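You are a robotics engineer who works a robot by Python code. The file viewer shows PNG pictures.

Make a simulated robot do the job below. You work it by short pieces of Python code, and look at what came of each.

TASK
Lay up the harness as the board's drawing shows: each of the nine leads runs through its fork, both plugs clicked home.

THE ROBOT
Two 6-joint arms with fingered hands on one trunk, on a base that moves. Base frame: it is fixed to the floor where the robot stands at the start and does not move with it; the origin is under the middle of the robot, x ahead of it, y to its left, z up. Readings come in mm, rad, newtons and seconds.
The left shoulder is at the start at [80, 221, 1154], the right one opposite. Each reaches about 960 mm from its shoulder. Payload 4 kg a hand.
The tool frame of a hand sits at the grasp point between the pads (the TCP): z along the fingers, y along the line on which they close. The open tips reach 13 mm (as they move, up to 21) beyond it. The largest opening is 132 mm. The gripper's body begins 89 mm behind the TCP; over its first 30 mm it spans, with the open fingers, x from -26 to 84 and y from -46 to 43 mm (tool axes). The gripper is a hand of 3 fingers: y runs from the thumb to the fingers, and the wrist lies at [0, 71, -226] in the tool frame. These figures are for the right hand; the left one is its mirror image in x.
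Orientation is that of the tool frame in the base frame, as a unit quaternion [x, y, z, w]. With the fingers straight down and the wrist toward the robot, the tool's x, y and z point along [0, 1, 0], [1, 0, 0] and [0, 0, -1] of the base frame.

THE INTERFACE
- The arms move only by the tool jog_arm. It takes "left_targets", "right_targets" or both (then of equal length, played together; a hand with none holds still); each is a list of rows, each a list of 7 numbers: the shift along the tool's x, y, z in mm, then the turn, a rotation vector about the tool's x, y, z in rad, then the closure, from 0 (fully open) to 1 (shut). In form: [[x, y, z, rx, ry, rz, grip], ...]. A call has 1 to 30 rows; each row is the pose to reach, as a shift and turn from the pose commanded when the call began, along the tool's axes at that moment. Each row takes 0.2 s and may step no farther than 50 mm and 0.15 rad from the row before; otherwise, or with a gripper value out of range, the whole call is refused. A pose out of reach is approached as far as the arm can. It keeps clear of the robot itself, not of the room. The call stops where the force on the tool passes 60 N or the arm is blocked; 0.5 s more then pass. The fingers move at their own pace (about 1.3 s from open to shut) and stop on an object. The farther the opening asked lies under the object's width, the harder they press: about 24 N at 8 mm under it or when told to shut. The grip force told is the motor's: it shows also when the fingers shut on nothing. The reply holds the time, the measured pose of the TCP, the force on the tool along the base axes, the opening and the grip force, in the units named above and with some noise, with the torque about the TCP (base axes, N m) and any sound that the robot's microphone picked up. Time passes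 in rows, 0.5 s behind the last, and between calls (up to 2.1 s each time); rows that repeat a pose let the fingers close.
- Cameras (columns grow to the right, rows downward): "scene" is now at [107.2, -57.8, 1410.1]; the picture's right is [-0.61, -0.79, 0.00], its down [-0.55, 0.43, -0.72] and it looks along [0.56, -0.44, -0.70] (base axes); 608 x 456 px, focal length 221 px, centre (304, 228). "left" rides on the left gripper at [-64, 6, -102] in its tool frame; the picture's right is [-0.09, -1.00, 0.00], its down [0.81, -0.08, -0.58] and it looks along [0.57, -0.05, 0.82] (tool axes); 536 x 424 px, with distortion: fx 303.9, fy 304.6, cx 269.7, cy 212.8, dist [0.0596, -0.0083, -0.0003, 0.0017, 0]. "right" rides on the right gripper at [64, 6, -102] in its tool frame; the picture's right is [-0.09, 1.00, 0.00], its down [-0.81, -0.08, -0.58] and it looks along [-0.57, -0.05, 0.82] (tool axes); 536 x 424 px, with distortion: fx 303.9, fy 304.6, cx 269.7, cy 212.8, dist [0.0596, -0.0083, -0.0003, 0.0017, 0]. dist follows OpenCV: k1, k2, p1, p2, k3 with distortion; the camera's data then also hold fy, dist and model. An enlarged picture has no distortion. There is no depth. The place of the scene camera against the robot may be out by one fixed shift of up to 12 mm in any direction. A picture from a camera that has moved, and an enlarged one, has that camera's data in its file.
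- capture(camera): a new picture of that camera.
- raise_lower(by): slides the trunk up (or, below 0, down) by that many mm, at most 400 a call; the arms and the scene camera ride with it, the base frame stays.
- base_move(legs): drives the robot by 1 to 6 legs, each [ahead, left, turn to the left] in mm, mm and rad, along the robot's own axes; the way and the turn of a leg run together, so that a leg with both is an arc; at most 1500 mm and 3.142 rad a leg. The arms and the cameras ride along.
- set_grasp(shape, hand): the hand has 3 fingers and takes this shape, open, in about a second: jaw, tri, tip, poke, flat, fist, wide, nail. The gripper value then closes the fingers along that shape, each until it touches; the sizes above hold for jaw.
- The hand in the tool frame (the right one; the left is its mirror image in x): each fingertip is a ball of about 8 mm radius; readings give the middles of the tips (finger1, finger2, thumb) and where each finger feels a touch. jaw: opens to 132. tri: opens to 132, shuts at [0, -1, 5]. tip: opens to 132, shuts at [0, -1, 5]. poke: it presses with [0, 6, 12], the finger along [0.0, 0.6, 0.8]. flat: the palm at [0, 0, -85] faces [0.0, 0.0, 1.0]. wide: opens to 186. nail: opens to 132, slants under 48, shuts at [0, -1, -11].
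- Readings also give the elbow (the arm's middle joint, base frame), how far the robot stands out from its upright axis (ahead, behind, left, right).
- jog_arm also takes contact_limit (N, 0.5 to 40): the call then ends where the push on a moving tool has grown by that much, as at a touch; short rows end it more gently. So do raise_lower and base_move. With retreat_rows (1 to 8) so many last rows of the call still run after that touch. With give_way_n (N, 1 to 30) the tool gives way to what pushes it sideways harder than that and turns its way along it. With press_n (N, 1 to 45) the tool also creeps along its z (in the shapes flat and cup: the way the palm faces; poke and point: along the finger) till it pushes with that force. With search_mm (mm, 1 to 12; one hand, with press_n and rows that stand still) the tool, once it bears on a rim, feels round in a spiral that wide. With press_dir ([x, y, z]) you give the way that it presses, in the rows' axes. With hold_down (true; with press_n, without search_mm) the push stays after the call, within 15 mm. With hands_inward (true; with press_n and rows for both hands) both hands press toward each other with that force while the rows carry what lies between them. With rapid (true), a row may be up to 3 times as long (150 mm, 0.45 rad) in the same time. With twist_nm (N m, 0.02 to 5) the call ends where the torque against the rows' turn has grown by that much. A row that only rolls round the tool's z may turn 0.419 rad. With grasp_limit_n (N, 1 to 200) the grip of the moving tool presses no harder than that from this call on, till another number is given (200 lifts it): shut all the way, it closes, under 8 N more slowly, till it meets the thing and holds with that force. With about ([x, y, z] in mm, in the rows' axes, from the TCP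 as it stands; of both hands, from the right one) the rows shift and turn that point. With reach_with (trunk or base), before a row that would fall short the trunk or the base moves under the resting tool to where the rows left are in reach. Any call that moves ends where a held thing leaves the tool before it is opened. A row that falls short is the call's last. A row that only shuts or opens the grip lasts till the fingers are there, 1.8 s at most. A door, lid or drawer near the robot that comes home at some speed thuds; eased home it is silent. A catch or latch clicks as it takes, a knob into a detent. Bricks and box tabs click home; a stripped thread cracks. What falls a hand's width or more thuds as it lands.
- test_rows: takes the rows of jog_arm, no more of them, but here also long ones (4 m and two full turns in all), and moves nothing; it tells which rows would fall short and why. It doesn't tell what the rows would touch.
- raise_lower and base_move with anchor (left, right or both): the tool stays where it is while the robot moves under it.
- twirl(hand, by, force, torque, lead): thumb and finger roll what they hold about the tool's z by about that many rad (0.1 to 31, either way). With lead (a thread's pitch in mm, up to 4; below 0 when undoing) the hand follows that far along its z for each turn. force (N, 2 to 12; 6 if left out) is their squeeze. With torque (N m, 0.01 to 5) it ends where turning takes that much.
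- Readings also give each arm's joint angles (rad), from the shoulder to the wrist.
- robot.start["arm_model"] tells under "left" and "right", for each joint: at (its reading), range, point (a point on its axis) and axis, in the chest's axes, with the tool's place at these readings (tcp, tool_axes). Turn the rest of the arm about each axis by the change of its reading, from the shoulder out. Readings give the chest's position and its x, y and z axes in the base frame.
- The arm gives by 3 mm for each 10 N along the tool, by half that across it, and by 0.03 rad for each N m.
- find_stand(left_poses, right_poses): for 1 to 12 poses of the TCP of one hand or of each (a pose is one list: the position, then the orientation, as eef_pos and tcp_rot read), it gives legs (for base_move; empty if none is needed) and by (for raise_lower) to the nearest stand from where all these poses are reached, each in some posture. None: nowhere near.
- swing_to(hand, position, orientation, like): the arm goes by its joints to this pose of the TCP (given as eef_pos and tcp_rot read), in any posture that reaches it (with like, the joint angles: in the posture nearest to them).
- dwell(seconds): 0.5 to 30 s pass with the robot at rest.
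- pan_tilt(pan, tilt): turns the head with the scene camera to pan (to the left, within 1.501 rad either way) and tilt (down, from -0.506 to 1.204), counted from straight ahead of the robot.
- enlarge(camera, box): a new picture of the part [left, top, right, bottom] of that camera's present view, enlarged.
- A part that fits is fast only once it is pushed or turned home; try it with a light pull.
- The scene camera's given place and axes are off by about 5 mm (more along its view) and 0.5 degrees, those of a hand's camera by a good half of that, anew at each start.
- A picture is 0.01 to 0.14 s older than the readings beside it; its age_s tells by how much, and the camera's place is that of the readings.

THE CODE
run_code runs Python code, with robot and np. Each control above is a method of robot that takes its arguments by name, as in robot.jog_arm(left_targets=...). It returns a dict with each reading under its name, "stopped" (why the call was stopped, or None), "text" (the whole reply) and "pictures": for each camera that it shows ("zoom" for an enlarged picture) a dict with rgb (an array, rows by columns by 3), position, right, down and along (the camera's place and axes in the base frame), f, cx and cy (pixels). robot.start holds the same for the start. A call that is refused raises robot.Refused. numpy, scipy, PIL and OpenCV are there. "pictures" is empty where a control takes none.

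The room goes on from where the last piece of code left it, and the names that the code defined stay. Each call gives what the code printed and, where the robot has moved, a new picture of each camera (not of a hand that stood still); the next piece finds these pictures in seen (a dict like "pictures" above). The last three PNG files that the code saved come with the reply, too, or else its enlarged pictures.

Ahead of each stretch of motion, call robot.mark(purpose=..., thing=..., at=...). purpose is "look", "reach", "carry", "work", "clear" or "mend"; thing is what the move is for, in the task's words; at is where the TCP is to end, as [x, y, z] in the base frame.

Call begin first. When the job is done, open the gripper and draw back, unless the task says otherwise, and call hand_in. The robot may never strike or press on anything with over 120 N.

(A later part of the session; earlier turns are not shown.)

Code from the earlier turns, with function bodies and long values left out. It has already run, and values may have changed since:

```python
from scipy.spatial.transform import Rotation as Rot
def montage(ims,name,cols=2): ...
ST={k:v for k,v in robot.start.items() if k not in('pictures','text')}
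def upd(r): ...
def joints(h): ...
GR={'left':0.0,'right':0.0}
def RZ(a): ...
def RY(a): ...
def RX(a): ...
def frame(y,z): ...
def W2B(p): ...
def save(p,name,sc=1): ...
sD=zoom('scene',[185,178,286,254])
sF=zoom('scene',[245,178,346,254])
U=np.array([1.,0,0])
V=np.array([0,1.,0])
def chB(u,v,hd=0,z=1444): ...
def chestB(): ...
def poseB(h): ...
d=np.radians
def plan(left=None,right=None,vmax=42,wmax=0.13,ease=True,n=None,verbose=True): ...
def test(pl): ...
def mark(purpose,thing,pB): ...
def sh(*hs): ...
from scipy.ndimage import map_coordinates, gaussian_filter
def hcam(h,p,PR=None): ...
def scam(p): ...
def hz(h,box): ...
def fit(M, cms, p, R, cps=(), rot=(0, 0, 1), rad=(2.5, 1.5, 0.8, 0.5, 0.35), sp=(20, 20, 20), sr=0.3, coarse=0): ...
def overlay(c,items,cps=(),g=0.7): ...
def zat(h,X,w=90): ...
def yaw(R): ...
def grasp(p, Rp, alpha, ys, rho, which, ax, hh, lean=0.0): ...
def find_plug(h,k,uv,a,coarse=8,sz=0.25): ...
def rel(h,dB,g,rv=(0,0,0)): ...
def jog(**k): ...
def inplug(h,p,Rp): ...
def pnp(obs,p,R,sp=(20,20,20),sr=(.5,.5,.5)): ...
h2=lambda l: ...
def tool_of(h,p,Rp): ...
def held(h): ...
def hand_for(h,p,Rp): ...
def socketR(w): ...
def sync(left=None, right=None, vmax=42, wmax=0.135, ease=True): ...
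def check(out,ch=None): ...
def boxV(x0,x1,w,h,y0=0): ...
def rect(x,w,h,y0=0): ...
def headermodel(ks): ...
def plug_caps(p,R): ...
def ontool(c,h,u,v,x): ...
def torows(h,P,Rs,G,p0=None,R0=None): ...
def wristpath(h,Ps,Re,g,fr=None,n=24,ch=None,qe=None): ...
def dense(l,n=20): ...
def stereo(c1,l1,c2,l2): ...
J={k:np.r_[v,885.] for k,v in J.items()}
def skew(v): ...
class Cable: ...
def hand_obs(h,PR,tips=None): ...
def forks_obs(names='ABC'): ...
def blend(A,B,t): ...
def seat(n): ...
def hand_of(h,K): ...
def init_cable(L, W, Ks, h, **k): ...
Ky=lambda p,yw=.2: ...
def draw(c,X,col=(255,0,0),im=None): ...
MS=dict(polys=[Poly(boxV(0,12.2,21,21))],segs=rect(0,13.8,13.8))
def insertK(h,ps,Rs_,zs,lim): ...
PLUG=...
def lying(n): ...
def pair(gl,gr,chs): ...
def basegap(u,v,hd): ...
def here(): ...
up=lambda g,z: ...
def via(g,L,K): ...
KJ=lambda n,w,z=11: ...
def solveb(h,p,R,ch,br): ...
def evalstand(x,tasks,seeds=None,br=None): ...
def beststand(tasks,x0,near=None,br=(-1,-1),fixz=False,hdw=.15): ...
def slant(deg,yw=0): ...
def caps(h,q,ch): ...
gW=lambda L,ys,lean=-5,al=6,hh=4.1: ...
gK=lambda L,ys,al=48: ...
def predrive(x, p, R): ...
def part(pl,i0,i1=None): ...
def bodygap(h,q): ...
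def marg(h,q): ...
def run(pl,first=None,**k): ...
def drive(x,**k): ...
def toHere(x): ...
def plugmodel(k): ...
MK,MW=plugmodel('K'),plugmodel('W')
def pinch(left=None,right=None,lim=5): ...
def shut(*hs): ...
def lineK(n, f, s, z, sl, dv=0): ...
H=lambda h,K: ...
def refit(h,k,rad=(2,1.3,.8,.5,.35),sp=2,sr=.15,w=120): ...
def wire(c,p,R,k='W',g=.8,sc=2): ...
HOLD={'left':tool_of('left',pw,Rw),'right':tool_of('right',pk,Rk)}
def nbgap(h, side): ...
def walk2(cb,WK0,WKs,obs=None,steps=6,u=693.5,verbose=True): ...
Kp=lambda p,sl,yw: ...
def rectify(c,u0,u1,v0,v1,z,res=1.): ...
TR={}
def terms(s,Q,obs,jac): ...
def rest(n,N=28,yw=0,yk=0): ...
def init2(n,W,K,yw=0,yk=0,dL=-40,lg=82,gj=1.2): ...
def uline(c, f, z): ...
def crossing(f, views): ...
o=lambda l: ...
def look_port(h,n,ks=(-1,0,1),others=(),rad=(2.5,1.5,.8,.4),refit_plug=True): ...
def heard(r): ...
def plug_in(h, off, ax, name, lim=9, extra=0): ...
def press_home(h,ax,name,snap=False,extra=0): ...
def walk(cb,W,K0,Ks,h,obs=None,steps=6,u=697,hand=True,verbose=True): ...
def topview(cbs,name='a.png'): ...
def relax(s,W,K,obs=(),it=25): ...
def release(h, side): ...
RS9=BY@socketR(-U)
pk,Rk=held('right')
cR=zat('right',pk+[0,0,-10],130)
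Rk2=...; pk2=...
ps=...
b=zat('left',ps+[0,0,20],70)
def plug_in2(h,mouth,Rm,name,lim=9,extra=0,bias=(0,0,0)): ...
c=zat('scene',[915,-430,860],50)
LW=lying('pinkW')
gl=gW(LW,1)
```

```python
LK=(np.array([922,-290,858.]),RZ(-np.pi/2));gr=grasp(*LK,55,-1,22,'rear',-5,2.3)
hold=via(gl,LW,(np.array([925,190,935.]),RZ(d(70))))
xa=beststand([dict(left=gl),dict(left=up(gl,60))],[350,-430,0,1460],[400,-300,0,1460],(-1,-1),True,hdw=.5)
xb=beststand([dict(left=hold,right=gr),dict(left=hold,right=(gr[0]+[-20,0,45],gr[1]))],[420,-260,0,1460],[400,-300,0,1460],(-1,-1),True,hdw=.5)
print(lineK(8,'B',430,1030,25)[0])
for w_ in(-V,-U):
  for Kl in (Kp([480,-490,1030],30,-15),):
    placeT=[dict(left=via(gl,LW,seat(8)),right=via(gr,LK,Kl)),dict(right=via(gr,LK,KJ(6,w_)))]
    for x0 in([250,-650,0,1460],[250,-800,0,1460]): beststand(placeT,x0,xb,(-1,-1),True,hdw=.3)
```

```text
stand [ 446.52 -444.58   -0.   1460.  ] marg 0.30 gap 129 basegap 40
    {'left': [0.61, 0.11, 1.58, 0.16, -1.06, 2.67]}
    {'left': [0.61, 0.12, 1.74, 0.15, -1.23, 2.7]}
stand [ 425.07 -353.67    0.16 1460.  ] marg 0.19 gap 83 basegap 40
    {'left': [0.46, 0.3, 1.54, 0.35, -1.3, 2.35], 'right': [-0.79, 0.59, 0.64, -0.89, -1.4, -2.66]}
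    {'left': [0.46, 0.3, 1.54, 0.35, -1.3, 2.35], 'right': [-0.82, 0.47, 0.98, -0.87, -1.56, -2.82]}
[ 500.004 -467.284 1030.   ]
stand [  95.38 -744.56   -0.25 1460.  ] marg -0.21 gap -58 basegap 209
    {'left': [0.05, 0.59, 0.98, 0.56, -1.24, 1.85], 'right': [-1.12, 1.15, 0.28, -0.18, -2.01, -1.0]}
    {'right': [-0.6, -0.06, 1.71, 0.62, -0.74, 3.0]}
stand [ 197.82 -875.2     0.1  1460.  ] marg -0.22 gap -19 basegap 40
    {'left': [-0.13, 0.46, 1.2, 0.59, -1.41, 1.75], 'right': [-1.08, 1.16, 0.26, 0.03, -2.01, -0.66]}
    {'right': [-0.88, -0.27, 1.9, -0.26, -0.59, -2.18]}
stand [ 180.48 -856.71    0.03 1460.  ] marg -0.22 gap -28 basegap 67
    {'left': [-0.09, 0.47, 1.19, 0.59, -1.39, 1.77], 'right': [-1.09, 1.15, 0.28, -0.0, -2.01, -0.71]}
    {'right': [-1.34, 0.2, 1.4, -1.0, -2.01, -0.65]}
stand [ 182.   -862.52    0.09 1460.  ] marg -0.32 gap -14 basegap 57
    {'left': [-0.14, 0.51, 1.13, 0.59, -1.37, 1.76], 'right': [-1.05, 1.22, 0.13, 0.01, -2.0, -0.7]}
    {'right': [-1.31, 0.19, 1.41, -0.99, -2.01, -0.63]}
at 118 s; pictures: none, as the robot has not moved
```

```python
Kr=lambda p,sl,yw:(np.array(p,float),RZ(-np.pi/2+d(yw))@RY(d(sl)))   # nose to the right, yawed and pitched down
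Khold=Kr([700,-1080,1080],40,-45);Klay=Kr([480,-490,1020],70,-30)
park=(np.array([560,-60,1080.]),frame([-.6,.8,0],[.4,.3,-1]))
placeT=[dict(left=via(gl,LW,seat(8)),right=via(gr,LK,Khold)),dict(left=park,right=via(gr,LK,Klay)),dict(right=via(gr,LK,KJ(6,-V)))]
for x0 in([200,-720,0,1460],[200,-800,-.2,1460]): xc=beststand(placeT,x0,xb,(-1,-1),True,hdw=.3)
xa=np.array([425,-450,.16,1460]);print(evalstand(xa,[dict(left=gl),dict(left=up(gl,60))],None,dict(left=-1)),basegap(*xa[:3]))
```

```text
stand [ 157.09 -555.52   -0.08 1460.  ] marg 0.06 gap 123 basegap 246
    {'left': [-0.45, 0.85, 0.51, 0.5, -0.89, 2.06], 'right': [0.38, 0.5, 1.68, -0.16, -1.56, 2.94]}
    {'left': [1.07, 0.03, 2.25, 0.88, -1.95, 1.55], 'right': [-1.07, -0.13, 2.28, -0.6, -1.55, -2.11]}
    {'right': [0.22, -0.36, 1.96, 1.0, -1.2, 2.5]}
stand [  70.94 -899.71   -0.13 1460.  ] marg 0.23 gap 50 basegap 191
    {'left': [0.17, 0.76, 0.68, 0.64, -1.27, 1.56], 'right': [-0.34, 0.64, 1.44, -0.5, -1.65, -2.78]}
    {'left': [1.31, 0.99, 0.68, 0.82, -1.67, 0.95], 'right': [-1.29, 0.83, 0.86, -0.73, -1.29, -1.69]}
    {'right': [-0.82, 0.13, 1.48, 0.21, -0.57, -2.72]}
(np.float64(0.22513930409569444), np.float64(128.8016931719162), [{'left': array([ 0.376,  0.234,  1.414,  0.108, -1.012,  2.757])}, {'left': array([ 0.376,  0.243,  1.576,  0.099, -1.183,  2.777])}]) 39.78954269273629
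at 118 s; pictures: none, as the robot has not moved
```

```python
def press_home(h,ax,name,snap=False,extra=0):
    ax=np.array(ax,float)
    if not snap:
        P1=poseB(h)[0];r=jog(**{h+'_targets':[rel(h,ax*x,1) for x in np.linspace(2.5,11+extra,5)]},contact_limit=24);sh(h);print('went %.1f'%((poseB(h)[0]-P1)@ax));snap=bool(heard(r))
    if not snap: print('NO CLICK');return False
    F=-W2B(ST[h+'_contact_force'])@ax;back=max(F,0)/(2.1 if abs(ax[2])>.5 else 1.7)+2.6;P2=poseB(h)[0];mark('work',name+', light pull',P2-ax)
    r=jog(**{h+'_targets':[rel(h,-ax*back*f,1) for f in(.45,.85,1,1)]});sh(h);F=W2B(ST[h+'_contact_force'])@ax;print('pull %.1f N, moved %.1f'%(F,(poseB(h)[0]-P2)@ax));return True
def repose(xf,xt,p,R):
    # the same posture at another stand
    c1,C1=chB(*xf);c0,C0=chB(*xt);M=C0@C1.T;return c0+M@(p-c1),M@R
xb=np.array([425,-340,.16,1460.]);xa=np.array([425,-450,.16,1460.])
hl=(gl[0]+[0,-10,70],gl[1]);hr=(gr[0]+[-15,10,125],RZ(d(-8))@gr[1]);x0=here();ch=chestB()
tl=repose(xa,x0,*hl);tr_=repose(xb,x0,*hr);print(tl[0],tr_[0])
ql=solveb('left',*tl,ch,-1)[0];qr=solveb('right',*tr_,ch,-1)[0];print(joints('left').round(2),ql.round(2),joints('right').round(2),qr.round(2))
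PR_,RR_=poseB('right');PL_,RL_=poseB('left');zr=-RR_[:,2]
GR['right']=.82
pl=sync(left=wristpath('left',[PL_*.7+tl[0]*.3,PL_*.35+tl[0]*.65,tl[0]],tl[1],.82,qe=ql),right=wristpath('right',[PR_+zr*50,PR_+[-20,-35,130],tr_[0]],tr_[1],.82,fr=[0,.4,1],qe=qr),vmax=40,wmax=.142);test(pl);GR['right']=1
```

```text
[ 914.912 -524.537 1015.763] [ 722.549 -913.15  1072.492]
[ 0.28  0.07  1.94  0.5  -1.82  1.83] [ 0.36  0.24  1.62  0.09 -1.21  2.8 ] [-0.64 -0.34  1.66 -2.14  0.34 -1.8 ] [-0.77  0.5   1.16 -0.88 -1.78 -2.92]
left rows 20 ikerr 0.000 marg 0.20 dq 0.10 low 222 qend [ 0.36  0.24  1.62  0.09 -1.21  2.8 ]
right rows 20 ikerr 0.000 marg 0.08 dq 0.20 low 82 qend [-0.77  0.5   1.16 -0.88 -1.78 -2.92]
armgap 77 at 14
dist [341. 363. 379. 408. 426. 433. 436. 437. 437. 437.]
every row is in reach
at 118 s; pictures: scene
```

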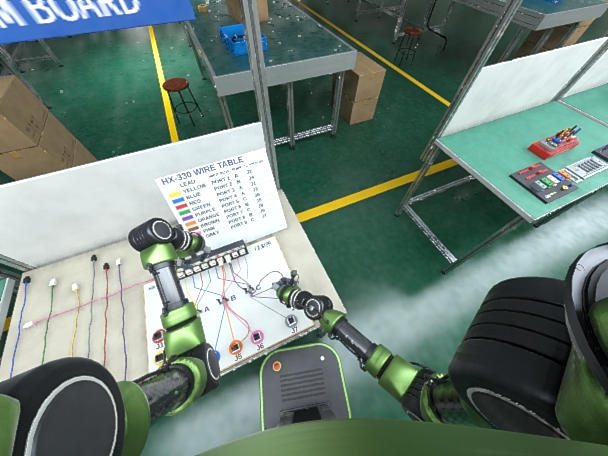

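```python
mark('clear','black plug of the brown lead',pl['right'][0][6]);r=run(pl,first={'right':.82})
if not r['stopped']:
    cB1=zat('scene',[680,-770,890],100)
    mark('reach','white plug of the pink lead',hl[0]);r=drive(xa)
    if not r['stopped']: r=upd(robot.raise_lower(by=float(1460-here()[3])))
sh();print(here())
pW,RW,i1=find_plug('left','W',PLUG['pinkW'][:2],np.pi/2)
montage([i1,cB1['rgb']],'a.png')
```

```text
[]
drive None [ 428.99 -442.7     0.16 1539.6 ]
t 128.8 left [919.2  56.4 936.4] F [-0.4 -0.   0. ] w 24.8 gf 0.0 tips [[-12.2, 19.5, 5.2], [12.0, 20.4, 5.7], [-0.1, -20.6, 4.1]] []
t 128.8 right [ 911.5 -377.7  995.2] F [ 0.6 -0.1 -1.1] w 22.1 gf 0.1 tips [[11.3, 19.7, 5.6], [-12.2, 20.4, 5.3], [0.0, -20.2, 4.7]] []
[ 429.953 -444.807    0.164 1458.7  ]
left W [919.1  70.2 858. ] yaw 90.8 res 0.07
at 129 s; pictures: scene, right, left, a.png
```

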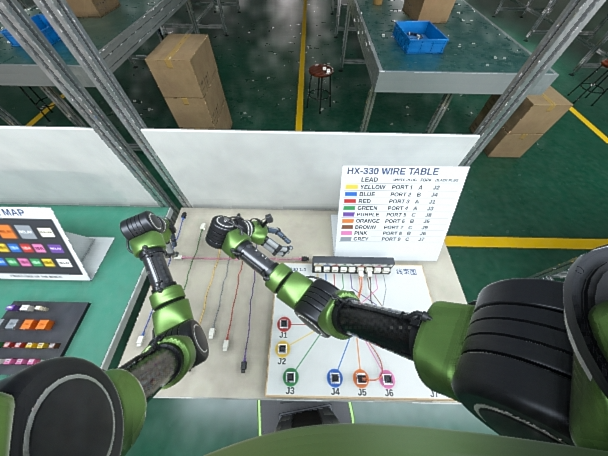

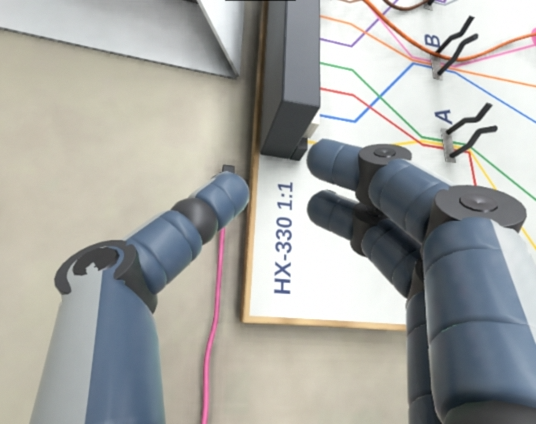

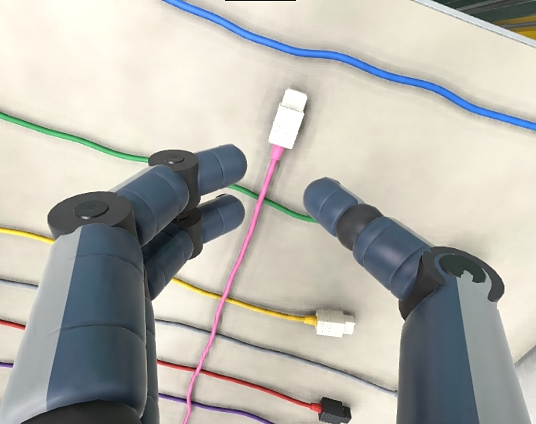

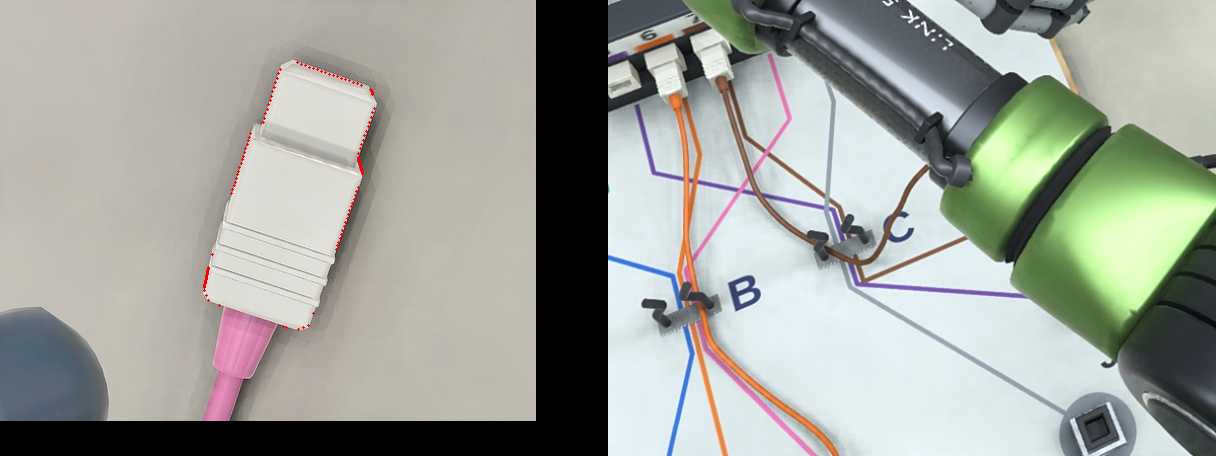

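```python
def settle(h,dz=-1.2,gs=(.85,.87)): return [rel(h,[0,0,dz*.7],gs[0]),rel(h,[0,0,dz],gs[1]),rel(h,[0,0,dz],1)]
gl=gW((pW,RW),1)
pl=plan(left=[(gl[0]+[0,-2,36],gl[1],.82),(gl[0]+[0,0,13],gl[1],.82)],vmax=28)
mark('reach','white plug of the pink lead',gl[0]);r=run(pl)
pW,RW,i1=find_plug('left','W',pW,d(yaw(RW)),3,sz=.6);pW[2]=858;gl=gW((pW,RW),1)
r=pinch(gl);inplug('left',pW,RW)
P,R=poseB('left');hT=(P+R@np.array(ST['left_fingertips'][2]))[2]-858;print('thumb',hT)
r=jog(left_targets=settle('left',float(np.clip(2.7-hT,-1.5,0))));sh('left');inplug('left',pW,RW)
HOLD['left']=tool_of('left',pW+2.5*RW[:,1],RW@RX(d(-5)))
montage([i1,overlay(zat('left',pW+[0,4,0],135),[(MW,*held('left'))])],'a.png')
```

```text
left rows 4 ikerr 0.000 marg 0.21 dq 0.06 low 75 qend [ 0.37  0.23  1.47  0.09 -1.06  2.78]
armgap 92
[]
left W [918.5  70.  857.9] yaw 90.8 res 0.06
[]
t 131.3 left [920.7  60.6 867. ] F [0.3 0.6 1.4] w 24.8 gf 0.1 tips [[-12.2, 19.5, 5.2], [12.0, 20.4, 5.7], [-0.1, -20.6, 4.1]] [('left_touch', [None, None, [5.4, -22.2, 14.0]])]
left tips [[-1.4, 19.9, 6.5], [-25.0, 15.6, 3.2], [-4.3, -21.8, 3.7]] touch [None, None, [-8.3, -23.7, -6.9]]
thumb 3.676349485312585
[]
t 132.7 left [919.7  60.1 864.6] F [-0.2 -1.3  0.5] w 16.7 gf 24.3 tips [[-12.2, 14.4, 4.2], [11.7, 12.4, 2.0], [0.1, -11.4, 1.0]] [('left_touch', [[-10.5, 8.9, 2.9], [11.3, 6.9, 4.9], [-0.8, -4.8, 2.3]])]
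left tips [[-0.9, 15.9, 4.8], [-23.9, 8.6, 4.0], [-7.4, -12.2, 4.9]] touch [[-1.5, 10.0, 5.5], [-21.9, 3.6, 0.8], [-7.9, -5.4, 4.1]]
at 134 s; pictures: scene, left, a.png
```

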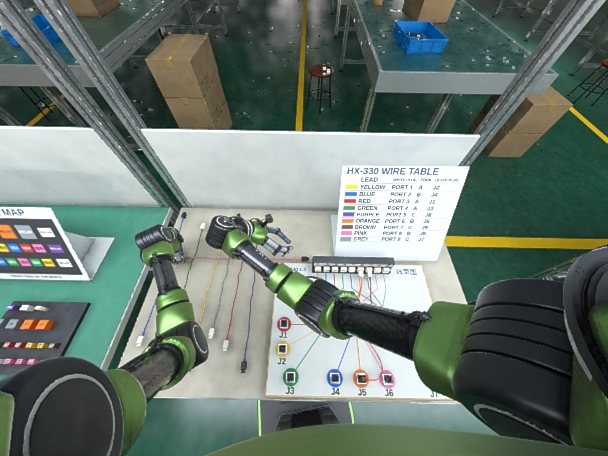

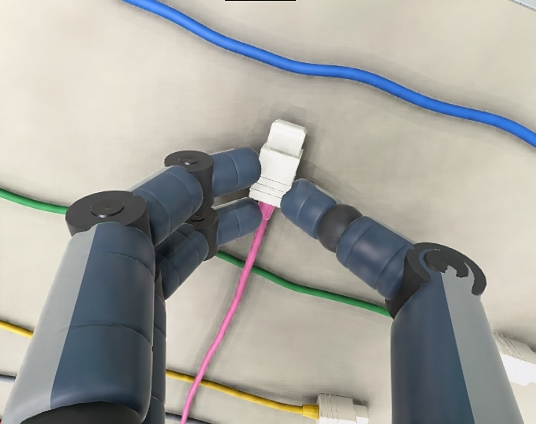

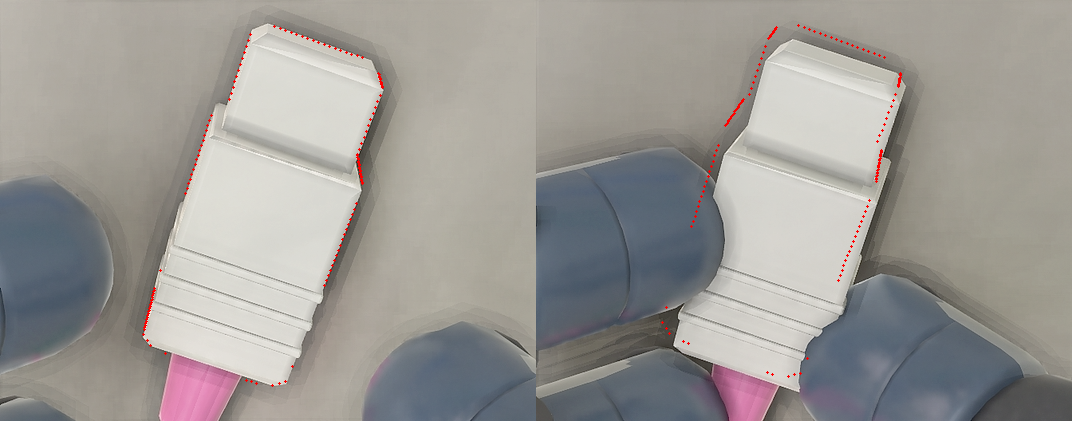

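```python
# rest shape of the pink lead, from the first pictures
tp=np.maximum(rectify(scam(sD),890,945,-440,70,858.),rectify(scam(sF),890,945,-440,70,858.)*0).astype(float);tp2=rectify(scam(sF),890,945,-440,70,858.).astype(float);tp[:,260:]=tp2[:,260:]
pk_=np.maximum((tp[...,0]+tp[...,2])/2-tp[...,1]-25,0)*(tp[...,0]>170)*(tp[...,2]>120);cols=np.arange(24,484,2);uu=(pk_[:,cols]*np.arange(945,890,-1)[:,None]).sum(0)/(pk_[:,cols].sum(0)+1e-6);okk=pk_[:,cols].sum(0)>20
uu=gaussian_filter(np.interp(cols,cols[okk],uu[okk]),3,mode='nearest');TR['pink']=np.c_[-(70.-cols),uu];print(uu[::12].round(0))
PL_,RL_=poseB('left');Rn=RZ(d(-10))@RL_
pl=plan(left=[(PL_+[1,3,22],RL_,1),(PL_+[10,38,70],Rn,1)],vmax=22)
mark('carry','pink lead',PL_+[10,145,70]);r=run(pl);sh('left')
if not r['stopped']: r=drive(xb);sh()
c=zat('scene',[920,-290,860],70);save(c,'b.png')
```

```text
[924. 922. 921. 921. 920. 920. 920. 921. 920. 918. 916. 917. 922. 922. 923. 922. 919. 920. 922. 924.]
left rows 6 ikerr 0.000 marg 0.22 dq 0.07 low 70 qend [ 0.44  0.32  1.5   0.24 -1.22  2.54]
armgap 101
[]
t 136.2 left [929.2  97.8 933.8] F [-0.3  0.   0.9] w 16.7 gf 23.9 tips [[-12.2, 14.4, 4.2], [12.1, 11.8, 3.8], [0.1, -11.4, 1.0]] [('left_touch', [[-10.7, 8.6, 2.3], [11.8, 7.2, 5.6], [-1.0, -4.9, 2.2]])]
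drive None [ 427.92 -342.12    0.17 1459.1 ]
t 138.5 left [927.6 202.7 935. ] F [-0.2  0.8 -0.1] w 16.7 gf 23.6 tips [[-12.2, 14.4, 4.2], [12.1, 11.8, 3.8], [0.1, -11.4, 1.0]] [('left_touch', [[-11.1, 9.3, 3.0], [12.0, 7.2, 4.6], [-1.6, -4.6, 2.4]])]
t 138.5 right [ 909.2 -273.8  995.6] F [ 0.2 -0.4  0.4] w 22.1 gf 0.0 tips [[11.3, 19.7, 5.6], [-12.2, 20.4, 5.3], [0.0, -20.2, 4.7]] []
at 140 s; pictures: scene, right, left, b.png
```

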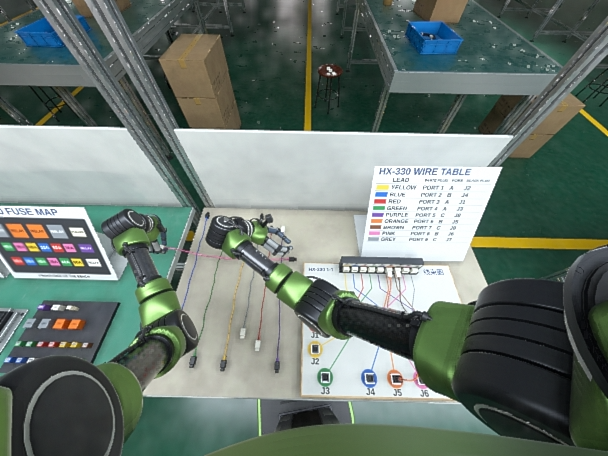

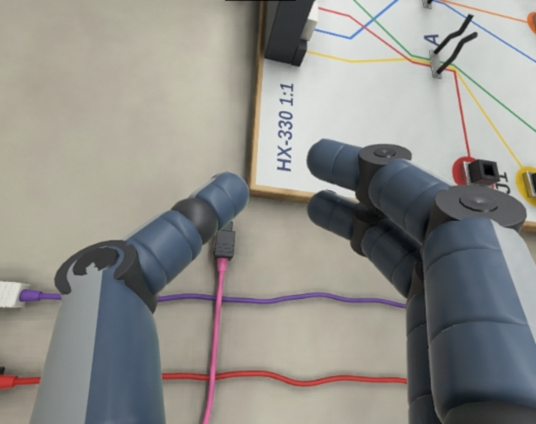

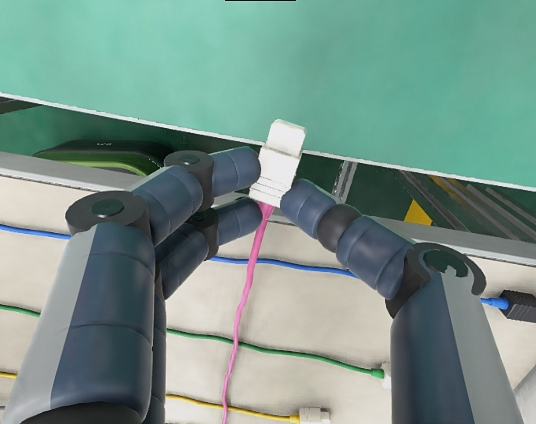

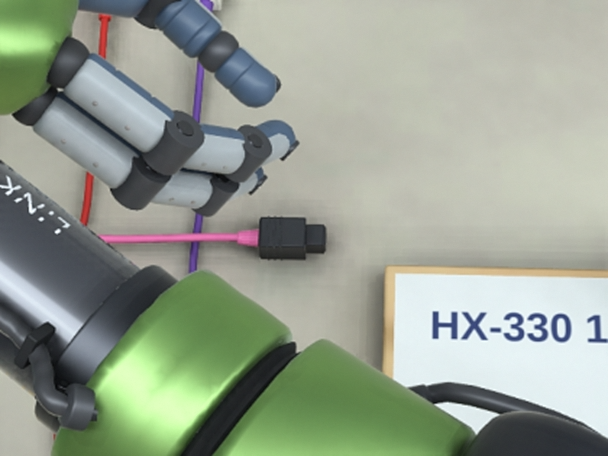

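```python
p,R,e=fit(MK,c,np.array([920,-285,858.]),RZ(-np.pi/2),(),coarse=12,rad=(2,1.5,1),sp=(9,9,.1));print(p,yaw(R))
pK,RK,i1=find_plug('right','K',p+[2,-1,0],d(yaw(R)),5)
gK2=lambda L,ys,al=55: grasp(*L,al,ys,22,'rear',-5,2.8)
gr=gK2((pK,RK),-1)
pl=plan(right=[(gr[0]+[-3,3,55],gr[1],.82),(gr[0]+[0,0,14],gr[1],.82)],vmax=32);test(pl)
mark('reach','black plug of the pink lead',gr[0]);r=run(pl);sh('right')
pK,RK,i2=find_plug('right','K',pK,d(yaw(RK)),0,sz=.4)
montage([i1,i2],'a.png')
```

```text
[ 917.807 -278.997  858.004] -90.05663746740949
right K [ 918.5 -281.7  858. ] yaw -90.5 res 0.09
right rows 6 ikerr 0.000 marg 0.09 dq 0.10 low 30 qend [-0.78  0.52  0.8  -0.88 -1.47 -2.73]
armgap 109
every row is in reach
[]
t 145.8 right [ 919.3 -275.1  882. ] F [-0.8 -1.  -0.3] w 22.1 gf 0.0 tips [[11.3, 19.7, 5.6], [-12.2, 20.4, 5.3], [0.0, -20.2, 4.7]] []
right K [ 918.2 -281.7  856.8] yaw -90.7 res 0.06
at 147 s; pictures: scene, right, a.png
```

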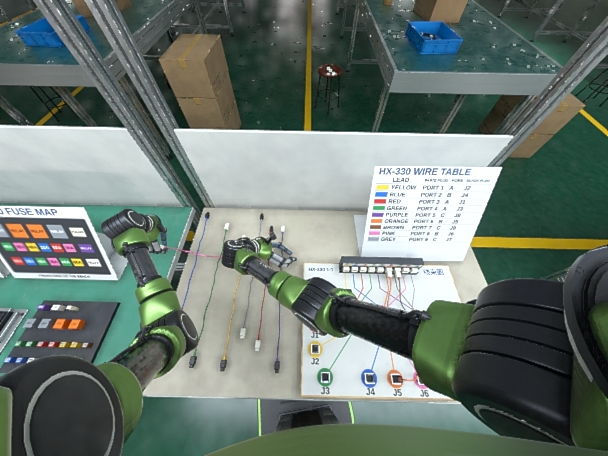

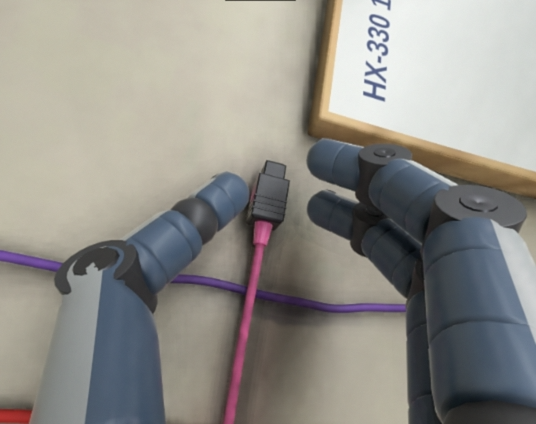

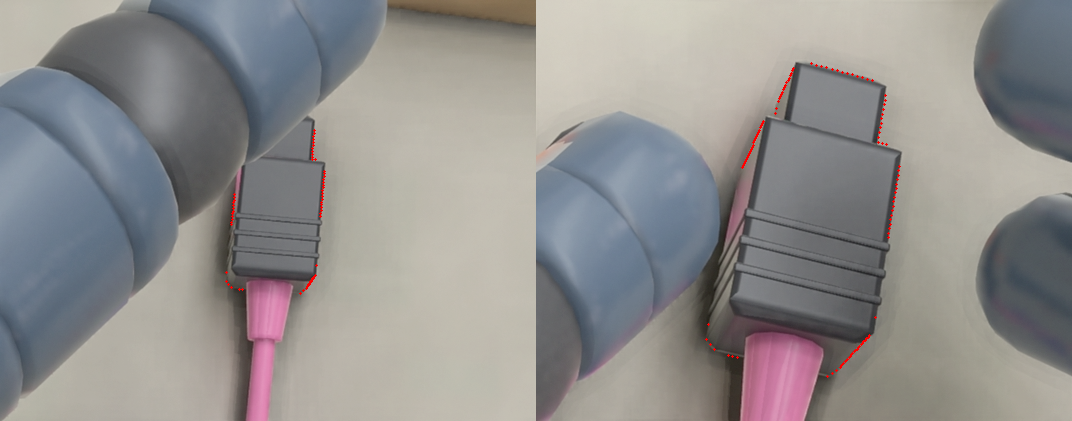

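```python
import inspect
print(here()); sh('left','right')
print(pK, RK.round(3))
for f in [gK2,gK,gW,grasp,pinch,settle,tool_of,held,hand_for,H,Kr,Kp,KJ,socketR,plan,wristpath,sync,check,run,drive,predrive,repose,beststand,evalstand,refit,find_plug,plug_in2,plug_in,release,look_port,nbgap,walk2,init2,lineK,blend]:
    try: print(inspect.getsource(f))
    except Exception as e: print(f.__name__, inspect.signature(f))
```

```text
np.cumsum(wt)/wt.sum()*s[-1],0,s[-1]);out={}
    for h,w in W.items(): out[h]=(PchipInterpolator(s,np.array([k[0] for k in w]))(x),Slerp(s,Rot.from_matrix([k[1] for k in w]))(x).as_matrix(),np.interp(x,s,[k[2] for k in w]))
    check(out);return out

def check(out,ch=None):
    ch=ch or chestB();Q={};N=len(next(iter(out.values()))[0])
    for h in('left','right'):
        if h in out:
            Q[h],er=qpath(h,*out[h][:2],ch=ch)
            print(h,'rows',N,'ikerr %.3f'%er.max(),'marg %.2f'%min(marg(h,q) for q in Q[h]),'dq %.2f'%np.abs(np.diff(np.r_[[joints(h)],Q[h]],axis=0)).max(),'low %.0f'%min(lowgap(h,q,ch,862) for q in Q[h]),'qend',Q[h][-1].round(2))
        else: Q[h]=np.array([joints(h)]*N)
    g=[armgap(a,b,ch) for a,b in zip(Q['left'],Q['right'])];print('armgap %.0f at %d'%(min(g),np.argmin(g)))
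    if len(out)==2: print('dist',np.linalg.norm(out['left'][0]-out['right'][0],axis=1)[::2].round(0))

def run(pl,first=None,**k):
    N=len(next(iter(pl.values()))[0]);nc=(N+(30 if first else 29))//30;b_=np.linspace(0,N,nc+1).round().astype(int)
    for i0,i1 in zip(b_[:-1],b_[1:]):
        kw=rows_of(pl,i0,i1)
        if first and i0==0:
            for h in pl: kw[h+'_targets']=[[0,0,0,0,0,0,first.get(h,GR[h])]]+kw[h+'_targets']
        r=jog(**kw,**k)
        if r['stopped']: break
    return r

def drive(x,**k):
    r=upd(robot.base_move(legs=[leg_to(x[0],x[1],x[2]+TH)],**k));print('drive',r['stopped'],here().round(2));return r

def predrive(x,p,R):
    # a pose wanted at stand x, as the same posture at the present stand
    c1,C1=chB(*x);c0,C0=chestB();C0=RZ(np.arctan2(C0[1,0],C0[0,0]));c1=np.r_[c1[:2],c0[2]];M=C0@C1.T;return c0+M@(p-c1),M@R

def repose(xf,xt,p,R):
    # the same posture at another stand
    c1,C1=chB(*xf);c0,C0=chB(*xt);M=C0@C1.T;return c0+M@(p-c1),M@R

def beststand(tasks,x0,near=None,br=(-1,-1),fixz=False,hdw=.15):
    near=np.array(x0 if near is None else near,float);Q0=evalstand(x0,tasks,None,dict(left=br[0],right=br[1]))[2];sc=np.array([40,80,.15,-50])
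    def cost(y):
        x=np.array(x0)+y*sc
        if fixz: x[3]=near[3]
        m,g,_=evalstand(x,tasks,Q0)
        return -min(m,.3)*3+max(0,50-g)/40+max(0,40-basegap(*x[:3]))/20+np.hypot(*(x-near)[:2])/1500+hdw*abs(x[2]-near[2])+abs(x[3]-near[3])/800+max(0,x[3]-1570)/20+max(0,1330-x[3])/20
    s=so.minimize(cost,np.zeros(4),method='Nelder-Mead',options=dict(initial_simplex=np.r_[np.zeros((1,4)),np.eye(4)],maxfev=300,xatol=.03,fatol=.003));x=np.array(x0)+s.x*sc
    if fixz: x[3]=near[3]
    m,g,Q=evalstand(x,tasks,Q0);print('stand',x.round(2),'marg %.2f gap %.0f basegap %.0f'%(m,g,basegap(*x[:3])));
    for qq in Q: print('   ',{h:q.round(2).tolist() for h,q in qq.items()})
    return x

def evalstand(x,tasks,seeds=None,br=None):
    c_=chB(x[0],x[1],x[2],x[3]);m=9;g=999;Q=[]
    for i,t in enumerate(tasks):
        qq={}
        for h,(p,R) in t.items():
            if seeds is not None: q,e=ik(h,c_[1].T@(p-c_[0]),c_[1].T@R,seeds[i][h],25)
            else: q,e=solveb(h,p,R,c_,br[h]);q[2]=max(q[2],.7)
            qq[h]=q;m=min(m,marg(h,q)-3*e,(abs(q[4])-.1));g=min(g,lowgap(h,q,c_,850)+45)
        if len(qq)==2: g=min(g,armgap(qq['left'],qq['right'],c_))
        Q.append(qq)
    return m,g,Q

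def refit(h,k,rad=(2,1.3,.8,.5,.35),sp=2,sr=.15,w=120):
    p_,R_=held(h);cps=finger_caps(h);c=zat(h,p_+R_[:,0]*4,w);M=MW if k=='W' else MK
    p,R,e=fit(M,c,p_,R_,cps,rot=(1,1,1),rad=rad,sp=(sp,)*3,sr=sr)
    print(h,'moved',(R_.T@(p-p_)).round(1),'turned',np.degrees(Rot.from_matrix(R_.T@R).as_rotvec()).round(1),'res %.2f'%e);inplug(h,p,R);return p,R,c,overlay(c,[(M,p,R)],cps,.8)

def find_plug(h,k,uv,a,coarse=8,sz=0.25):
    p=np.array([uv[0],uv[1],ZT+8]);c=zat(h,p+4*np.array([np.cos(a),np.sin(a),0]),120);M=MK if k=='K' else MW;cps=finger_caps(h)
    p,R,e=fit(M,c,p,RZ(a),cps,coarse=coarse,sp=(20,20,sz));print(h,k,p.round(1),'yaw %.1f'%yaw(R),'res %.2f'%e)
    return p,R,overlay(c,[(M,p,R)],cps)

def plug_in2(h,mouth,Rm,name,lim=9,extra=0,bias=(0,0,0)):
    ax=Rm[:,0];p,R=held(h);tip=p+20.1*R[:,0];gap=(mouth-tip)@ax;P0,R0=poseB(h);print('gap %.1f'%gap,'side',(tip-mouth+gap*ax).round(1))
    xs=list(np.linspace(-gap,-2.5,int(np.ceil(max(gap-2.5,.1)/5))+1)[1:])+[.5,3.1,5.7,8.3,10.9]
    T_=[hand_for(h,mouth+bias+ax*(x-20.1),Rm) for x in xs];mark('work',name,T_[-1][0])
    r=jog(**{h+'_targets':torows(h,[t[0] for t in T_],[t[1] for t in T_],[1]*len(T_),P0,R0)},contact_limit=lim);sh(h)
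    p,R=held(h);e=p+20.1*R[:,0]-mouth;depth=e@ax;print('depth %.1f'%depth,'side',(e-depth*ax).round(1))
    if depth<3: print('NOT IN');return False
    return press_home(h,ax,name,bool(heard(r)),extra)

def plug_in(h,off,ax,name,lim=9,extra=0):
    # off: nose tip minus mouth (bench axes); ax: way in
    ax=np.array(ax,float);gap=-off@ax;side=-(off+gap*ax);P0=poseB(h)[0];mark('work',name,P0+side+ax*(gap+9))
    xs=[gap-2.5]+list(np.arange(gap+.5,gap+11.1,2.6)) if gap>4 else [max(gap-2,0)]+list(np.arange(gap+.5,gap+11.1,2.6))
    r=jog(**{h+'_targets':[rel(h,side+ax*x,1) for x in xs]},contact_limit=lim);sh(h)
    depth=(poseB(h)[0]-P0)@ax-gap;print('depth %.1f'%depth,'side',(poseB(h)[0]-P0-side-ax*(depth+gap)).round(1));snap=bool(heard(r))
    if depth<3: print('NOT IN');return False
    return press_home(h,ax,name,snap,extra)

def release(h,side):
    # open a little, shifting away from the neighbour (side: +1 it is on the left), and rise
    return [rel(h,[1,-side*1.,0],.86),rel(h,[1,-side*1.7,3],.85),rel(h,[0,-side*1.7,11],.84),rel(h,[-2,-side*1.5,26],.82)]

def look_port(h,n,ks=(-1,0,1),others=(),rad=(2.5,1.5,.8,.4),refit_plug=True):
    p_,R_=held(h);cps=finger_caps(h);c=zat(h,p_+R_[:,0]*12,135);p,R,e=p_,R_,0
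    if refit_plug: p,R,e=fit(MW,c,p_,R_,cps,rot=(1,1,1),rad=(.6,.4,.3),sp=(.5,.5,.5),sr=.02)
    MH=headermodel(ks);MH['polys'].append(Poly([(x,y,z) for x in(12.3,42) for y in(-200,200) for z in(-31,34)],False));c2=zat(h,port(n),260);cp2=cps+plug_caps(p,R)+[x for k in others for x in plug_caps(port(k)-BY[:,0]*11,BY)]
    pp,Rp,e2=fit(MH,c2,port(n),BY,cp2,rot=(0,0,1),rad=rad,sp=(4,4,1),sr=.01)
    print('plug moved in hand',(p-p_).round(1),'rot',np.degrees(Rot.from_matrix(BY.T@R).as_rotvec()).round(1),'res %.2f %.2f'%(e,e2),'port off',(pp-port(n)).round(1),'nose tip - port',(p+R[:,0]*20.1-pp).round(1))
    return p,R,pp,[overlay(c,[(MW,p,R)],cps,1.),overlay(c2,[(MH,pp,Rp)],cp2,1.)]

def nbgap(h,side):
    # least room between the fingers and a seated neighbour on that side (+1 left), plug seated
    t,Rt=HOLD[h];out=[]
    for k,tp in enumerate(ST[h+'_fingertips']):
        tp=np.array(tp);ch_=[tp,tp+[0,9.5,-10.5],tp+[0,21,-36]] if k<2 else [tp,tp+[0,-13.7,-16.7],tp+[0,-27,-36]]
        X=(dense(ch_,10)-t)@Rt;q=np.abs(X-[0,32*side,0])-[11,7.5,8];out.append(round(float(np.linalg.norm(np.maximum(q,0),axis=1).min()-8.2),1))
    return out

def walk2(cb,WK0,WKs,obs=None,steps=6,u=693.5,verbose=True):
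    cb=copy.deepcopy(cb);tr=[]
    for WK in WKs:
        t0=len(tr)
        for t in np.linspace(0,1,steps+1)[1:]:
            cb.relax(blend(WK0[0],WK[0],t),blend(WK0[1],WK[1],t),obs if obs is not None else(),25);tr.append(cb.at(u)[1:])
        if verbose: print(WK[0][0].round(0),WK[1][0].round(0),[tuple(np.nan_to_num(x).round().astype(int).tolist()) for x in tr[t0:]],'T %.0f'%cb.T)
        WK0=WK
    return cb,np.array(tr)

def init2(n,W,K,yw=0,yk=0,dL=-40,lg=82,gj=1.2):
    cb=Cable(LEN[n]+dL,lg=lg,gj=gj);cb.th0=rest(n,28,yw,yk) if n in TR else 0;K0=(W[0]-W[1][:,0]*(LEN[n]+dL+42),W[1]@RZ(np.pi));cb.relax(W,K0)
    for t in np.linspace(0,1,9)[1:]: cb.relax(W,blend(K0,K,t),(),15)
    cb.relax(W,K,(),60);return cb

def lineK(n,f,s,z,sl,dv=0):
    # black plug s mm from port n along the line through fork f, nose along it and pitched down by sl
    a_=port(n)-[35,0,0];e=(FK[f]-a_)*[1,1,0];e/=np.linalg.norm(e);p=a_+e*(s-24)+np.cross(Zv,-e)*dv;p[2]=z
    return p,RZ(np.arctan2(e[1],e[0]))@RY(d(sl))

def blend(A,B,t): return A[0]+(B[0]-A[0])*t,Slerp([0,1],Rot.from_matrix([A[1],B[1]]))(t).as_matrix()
at 147 s; pictures: none, as the robot has not moved
```

```python
print(here()); sh('left','right')
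print(pK, RK.round(3))
```

```text
[ 426.995 -340.837    0.166 1459.5  ]
t 145.8 left [927.7 204.1 934.3] F [-0.4 -0.4  0.2] w 16.7 gf 23.8 tips [[-12.2, 14.4, 4.2], [12.1, 11.8, 3.8], [0.1, -11.4, 1.0]] [('left_touch', [[-11.1, 9.6, 2.3], [12.3, 6.6, 5.4], [-0.4, -5.5, 2.1]])]
t 145.8 right [ 919.3 -275.1  882. ] F [-0.8 -1.  -0.3] w 22.1 gf 0.0 tips [[11.3, 19.7, 5.6], [-12.2, 20.4, 5.3], [0.0, -20.2, 4.7]] []
[ 918.215 -281.717  856.787] [[-0.012  1.     0.   ]
 [-1.    -0.012  0.   ]
 [ 0.     0.     1.   ]]
at 147 s; pictures: none, as the robot has not moved
```

```python
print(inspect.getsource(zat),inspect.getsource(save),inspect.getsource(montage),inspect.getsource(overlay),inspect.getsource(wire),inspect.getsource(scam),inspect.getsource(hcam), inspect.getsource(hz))
from PIL import Image
ims=[robot.capture(camera=c)['pictures'][c]['rgb'] for c in('scene','left','right')]
W_=sum(i.shape[1] for i in ims);im=np.zeros((456,W_,3),np.uint8);x=0
for i in ims: im[:i.shape[0],x:x+i.shape[1]]=i;x+=i.shape[1]
Image.fromarray(im).save('/tmp/all.png')
```

```text
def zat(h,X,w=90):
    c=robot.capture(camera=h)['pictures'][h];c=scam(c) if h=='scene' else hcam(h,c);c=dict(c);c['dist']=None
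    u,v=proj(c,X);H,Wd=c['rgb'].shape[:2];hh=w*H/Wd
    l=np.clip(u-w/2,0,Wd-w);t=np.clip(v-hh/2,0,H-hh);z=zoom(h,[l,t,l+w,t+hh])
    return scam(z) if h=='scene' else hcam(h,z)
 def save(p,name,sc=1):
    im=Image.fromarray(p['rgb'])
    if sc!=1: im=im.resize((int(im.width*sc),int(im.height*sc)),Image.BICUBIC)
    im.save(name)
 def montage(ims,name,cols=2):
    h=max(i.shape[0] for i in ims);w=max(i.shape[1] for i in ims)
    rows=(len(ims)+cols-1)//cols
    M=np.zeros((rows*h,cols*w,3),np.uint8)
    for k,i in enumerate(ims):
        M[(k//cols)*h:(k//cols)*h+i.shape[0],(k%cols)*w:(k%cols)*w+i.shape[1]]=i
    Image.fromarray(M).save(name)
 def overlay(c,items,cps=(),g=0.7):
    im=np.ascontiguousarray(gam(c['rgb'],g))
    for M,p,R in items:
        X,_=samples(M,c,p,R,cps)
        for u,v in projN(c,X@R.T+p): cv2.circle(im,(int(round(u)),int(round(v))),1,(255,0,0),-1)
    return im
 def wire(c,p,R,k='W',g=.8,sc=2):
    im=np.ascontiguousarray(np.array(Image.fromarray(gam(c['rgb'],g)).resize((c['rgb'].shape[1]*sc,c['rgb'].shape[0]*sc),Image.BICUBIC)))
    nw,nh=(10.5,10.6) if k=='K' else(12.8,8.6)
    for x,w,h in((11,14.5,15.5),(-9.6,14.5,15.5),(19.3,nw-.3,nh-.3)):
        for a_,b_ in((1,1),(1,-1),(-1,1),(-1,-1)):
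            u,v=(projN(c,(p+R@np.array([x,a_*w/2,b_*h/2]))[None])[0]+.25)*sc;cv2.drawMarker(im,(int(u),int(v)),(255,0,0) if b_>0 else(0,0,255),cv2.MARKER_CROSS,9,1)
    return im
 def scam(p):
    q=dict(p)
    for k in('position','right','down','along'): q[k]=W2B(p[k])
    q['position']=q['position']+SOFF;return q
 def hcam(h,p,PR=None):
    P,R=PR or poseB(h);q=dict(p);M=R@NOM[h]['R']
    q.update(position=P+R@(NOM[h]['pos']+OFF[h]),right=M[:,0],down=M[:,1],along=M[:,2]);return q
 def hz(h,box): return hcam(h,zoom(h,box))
at 151 s; pictures: all.png
```

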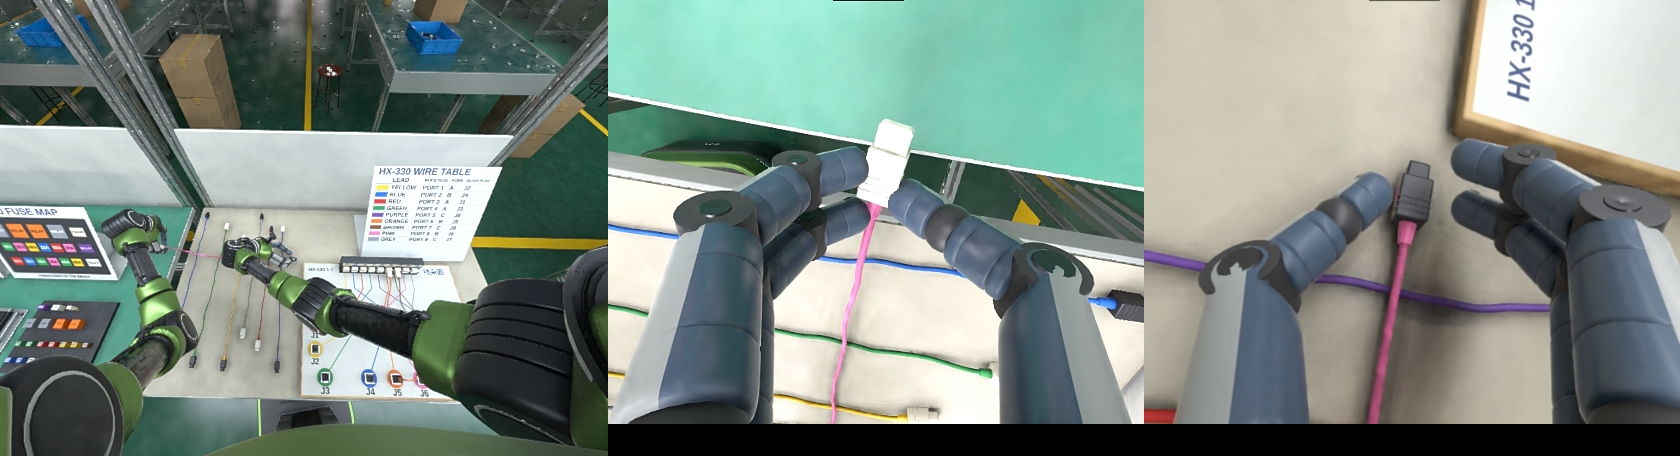

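```python
p,R,im=find_plug('right','K',pK[:2],d(-90.7),coarse=3)
Image.fromarray(im).save('/tmp/a.png')
pK[2]=858
gr=gK2((pK,RK),-1);print(gr[0],poseB('right')[0], np.degrees(Rot.from_matrix(gr[1].T@poseB('right')[1]).as_rotvec()))
```

```text
right K [ 918.4 -281.5  857.3] yaw -91.0 res 0.05
[ 920.065 -276.351  868.092] [ 919.263 -275.127  882.   ] [ 0.062  0.372 -0.   ]
at 154 s; pictures: a.png
```

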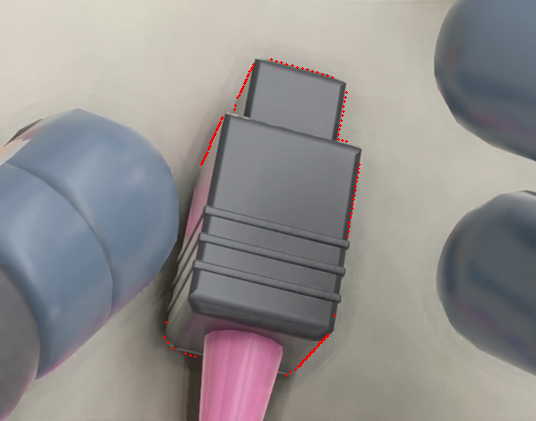

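```python
mark('reach','pink lead, black plug',gr[0])
r=pinch(right=gr)
jog(right_targets=settle('right',-1.5,(.87,.88)));sh('right','left')
HOLD['right']=tool_of('right',pK,RK)
p,R,c,im=refit('right','K');p2,R2,c2,im2=refit('left','W')
montage([im,im2],'/tmp/a.png')
```

```text
[]
t 155.1 right [ 919.  -275.8  869.3] F [-0.7 -1.   0.8] w 22.3 gf 0.0 tips [[11.3, 19.7, 5.6], [-12.2, 20.4, 5.3], [-0.4, -19.7, 3.8]] [('right_touch', [None, None, [-5.0, -22.0, 15.3]])]
[]
t 156.8 right [ 920.2 -276.9  864.9] F [0.  0.  2.5] w 12.4 gf 16.6 tips [[12.3, 4.7, 1.2], [-11.9, 15.3, 4.7], [-1.3, -8.1, 0.6]] [('right_touch', [[7.3, 0.8, 9.8], [-9.2, 10.1, 4.9], [-3.2, -3.6, 1.9]])]
t 156.8 left [927.6 204.1 934.3] F [-0.1  1.  -0.5] w 16.7 gf 23.8 tips [[-12.2, 14.4, 4.2], [12.1, 11.8, 3.8], [0.2, -9.1, 1.0]] [('left_touch', [[-11.1, 9.0, 3.3], [12.5, 6.8, 4.9], [-1.4, -4.5, 2.1]])]
right moved [1.5 0.5 0.1] turned [  0.9 -11.5  -0.3] res 0.09
right tips [[5.6, 2.0, 16.1], [-5.2, -17.2, 1.1], [-7.6, 8.5, 4.5]] touch [[7.0, 3.7, 5.6], [-4.7, -11.3, 1.3], [-6.7, 3.6, 3.6]]
left moved [-1.1 -1.6 -0.4] turned [-3.4 -5.3  3.5] res 0.06
left tips [[1.6, 14.0, 7.1], [-22.0, 8.1, 5.5], [-7.2, -11.1, 4.3]] touch [[1.3, 8.5, 6.7], [-21.6, 3.5, 3.3], [-6.3, -6.1, 4.3]]
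at 159 s; pictures: scene, right, a.png
```

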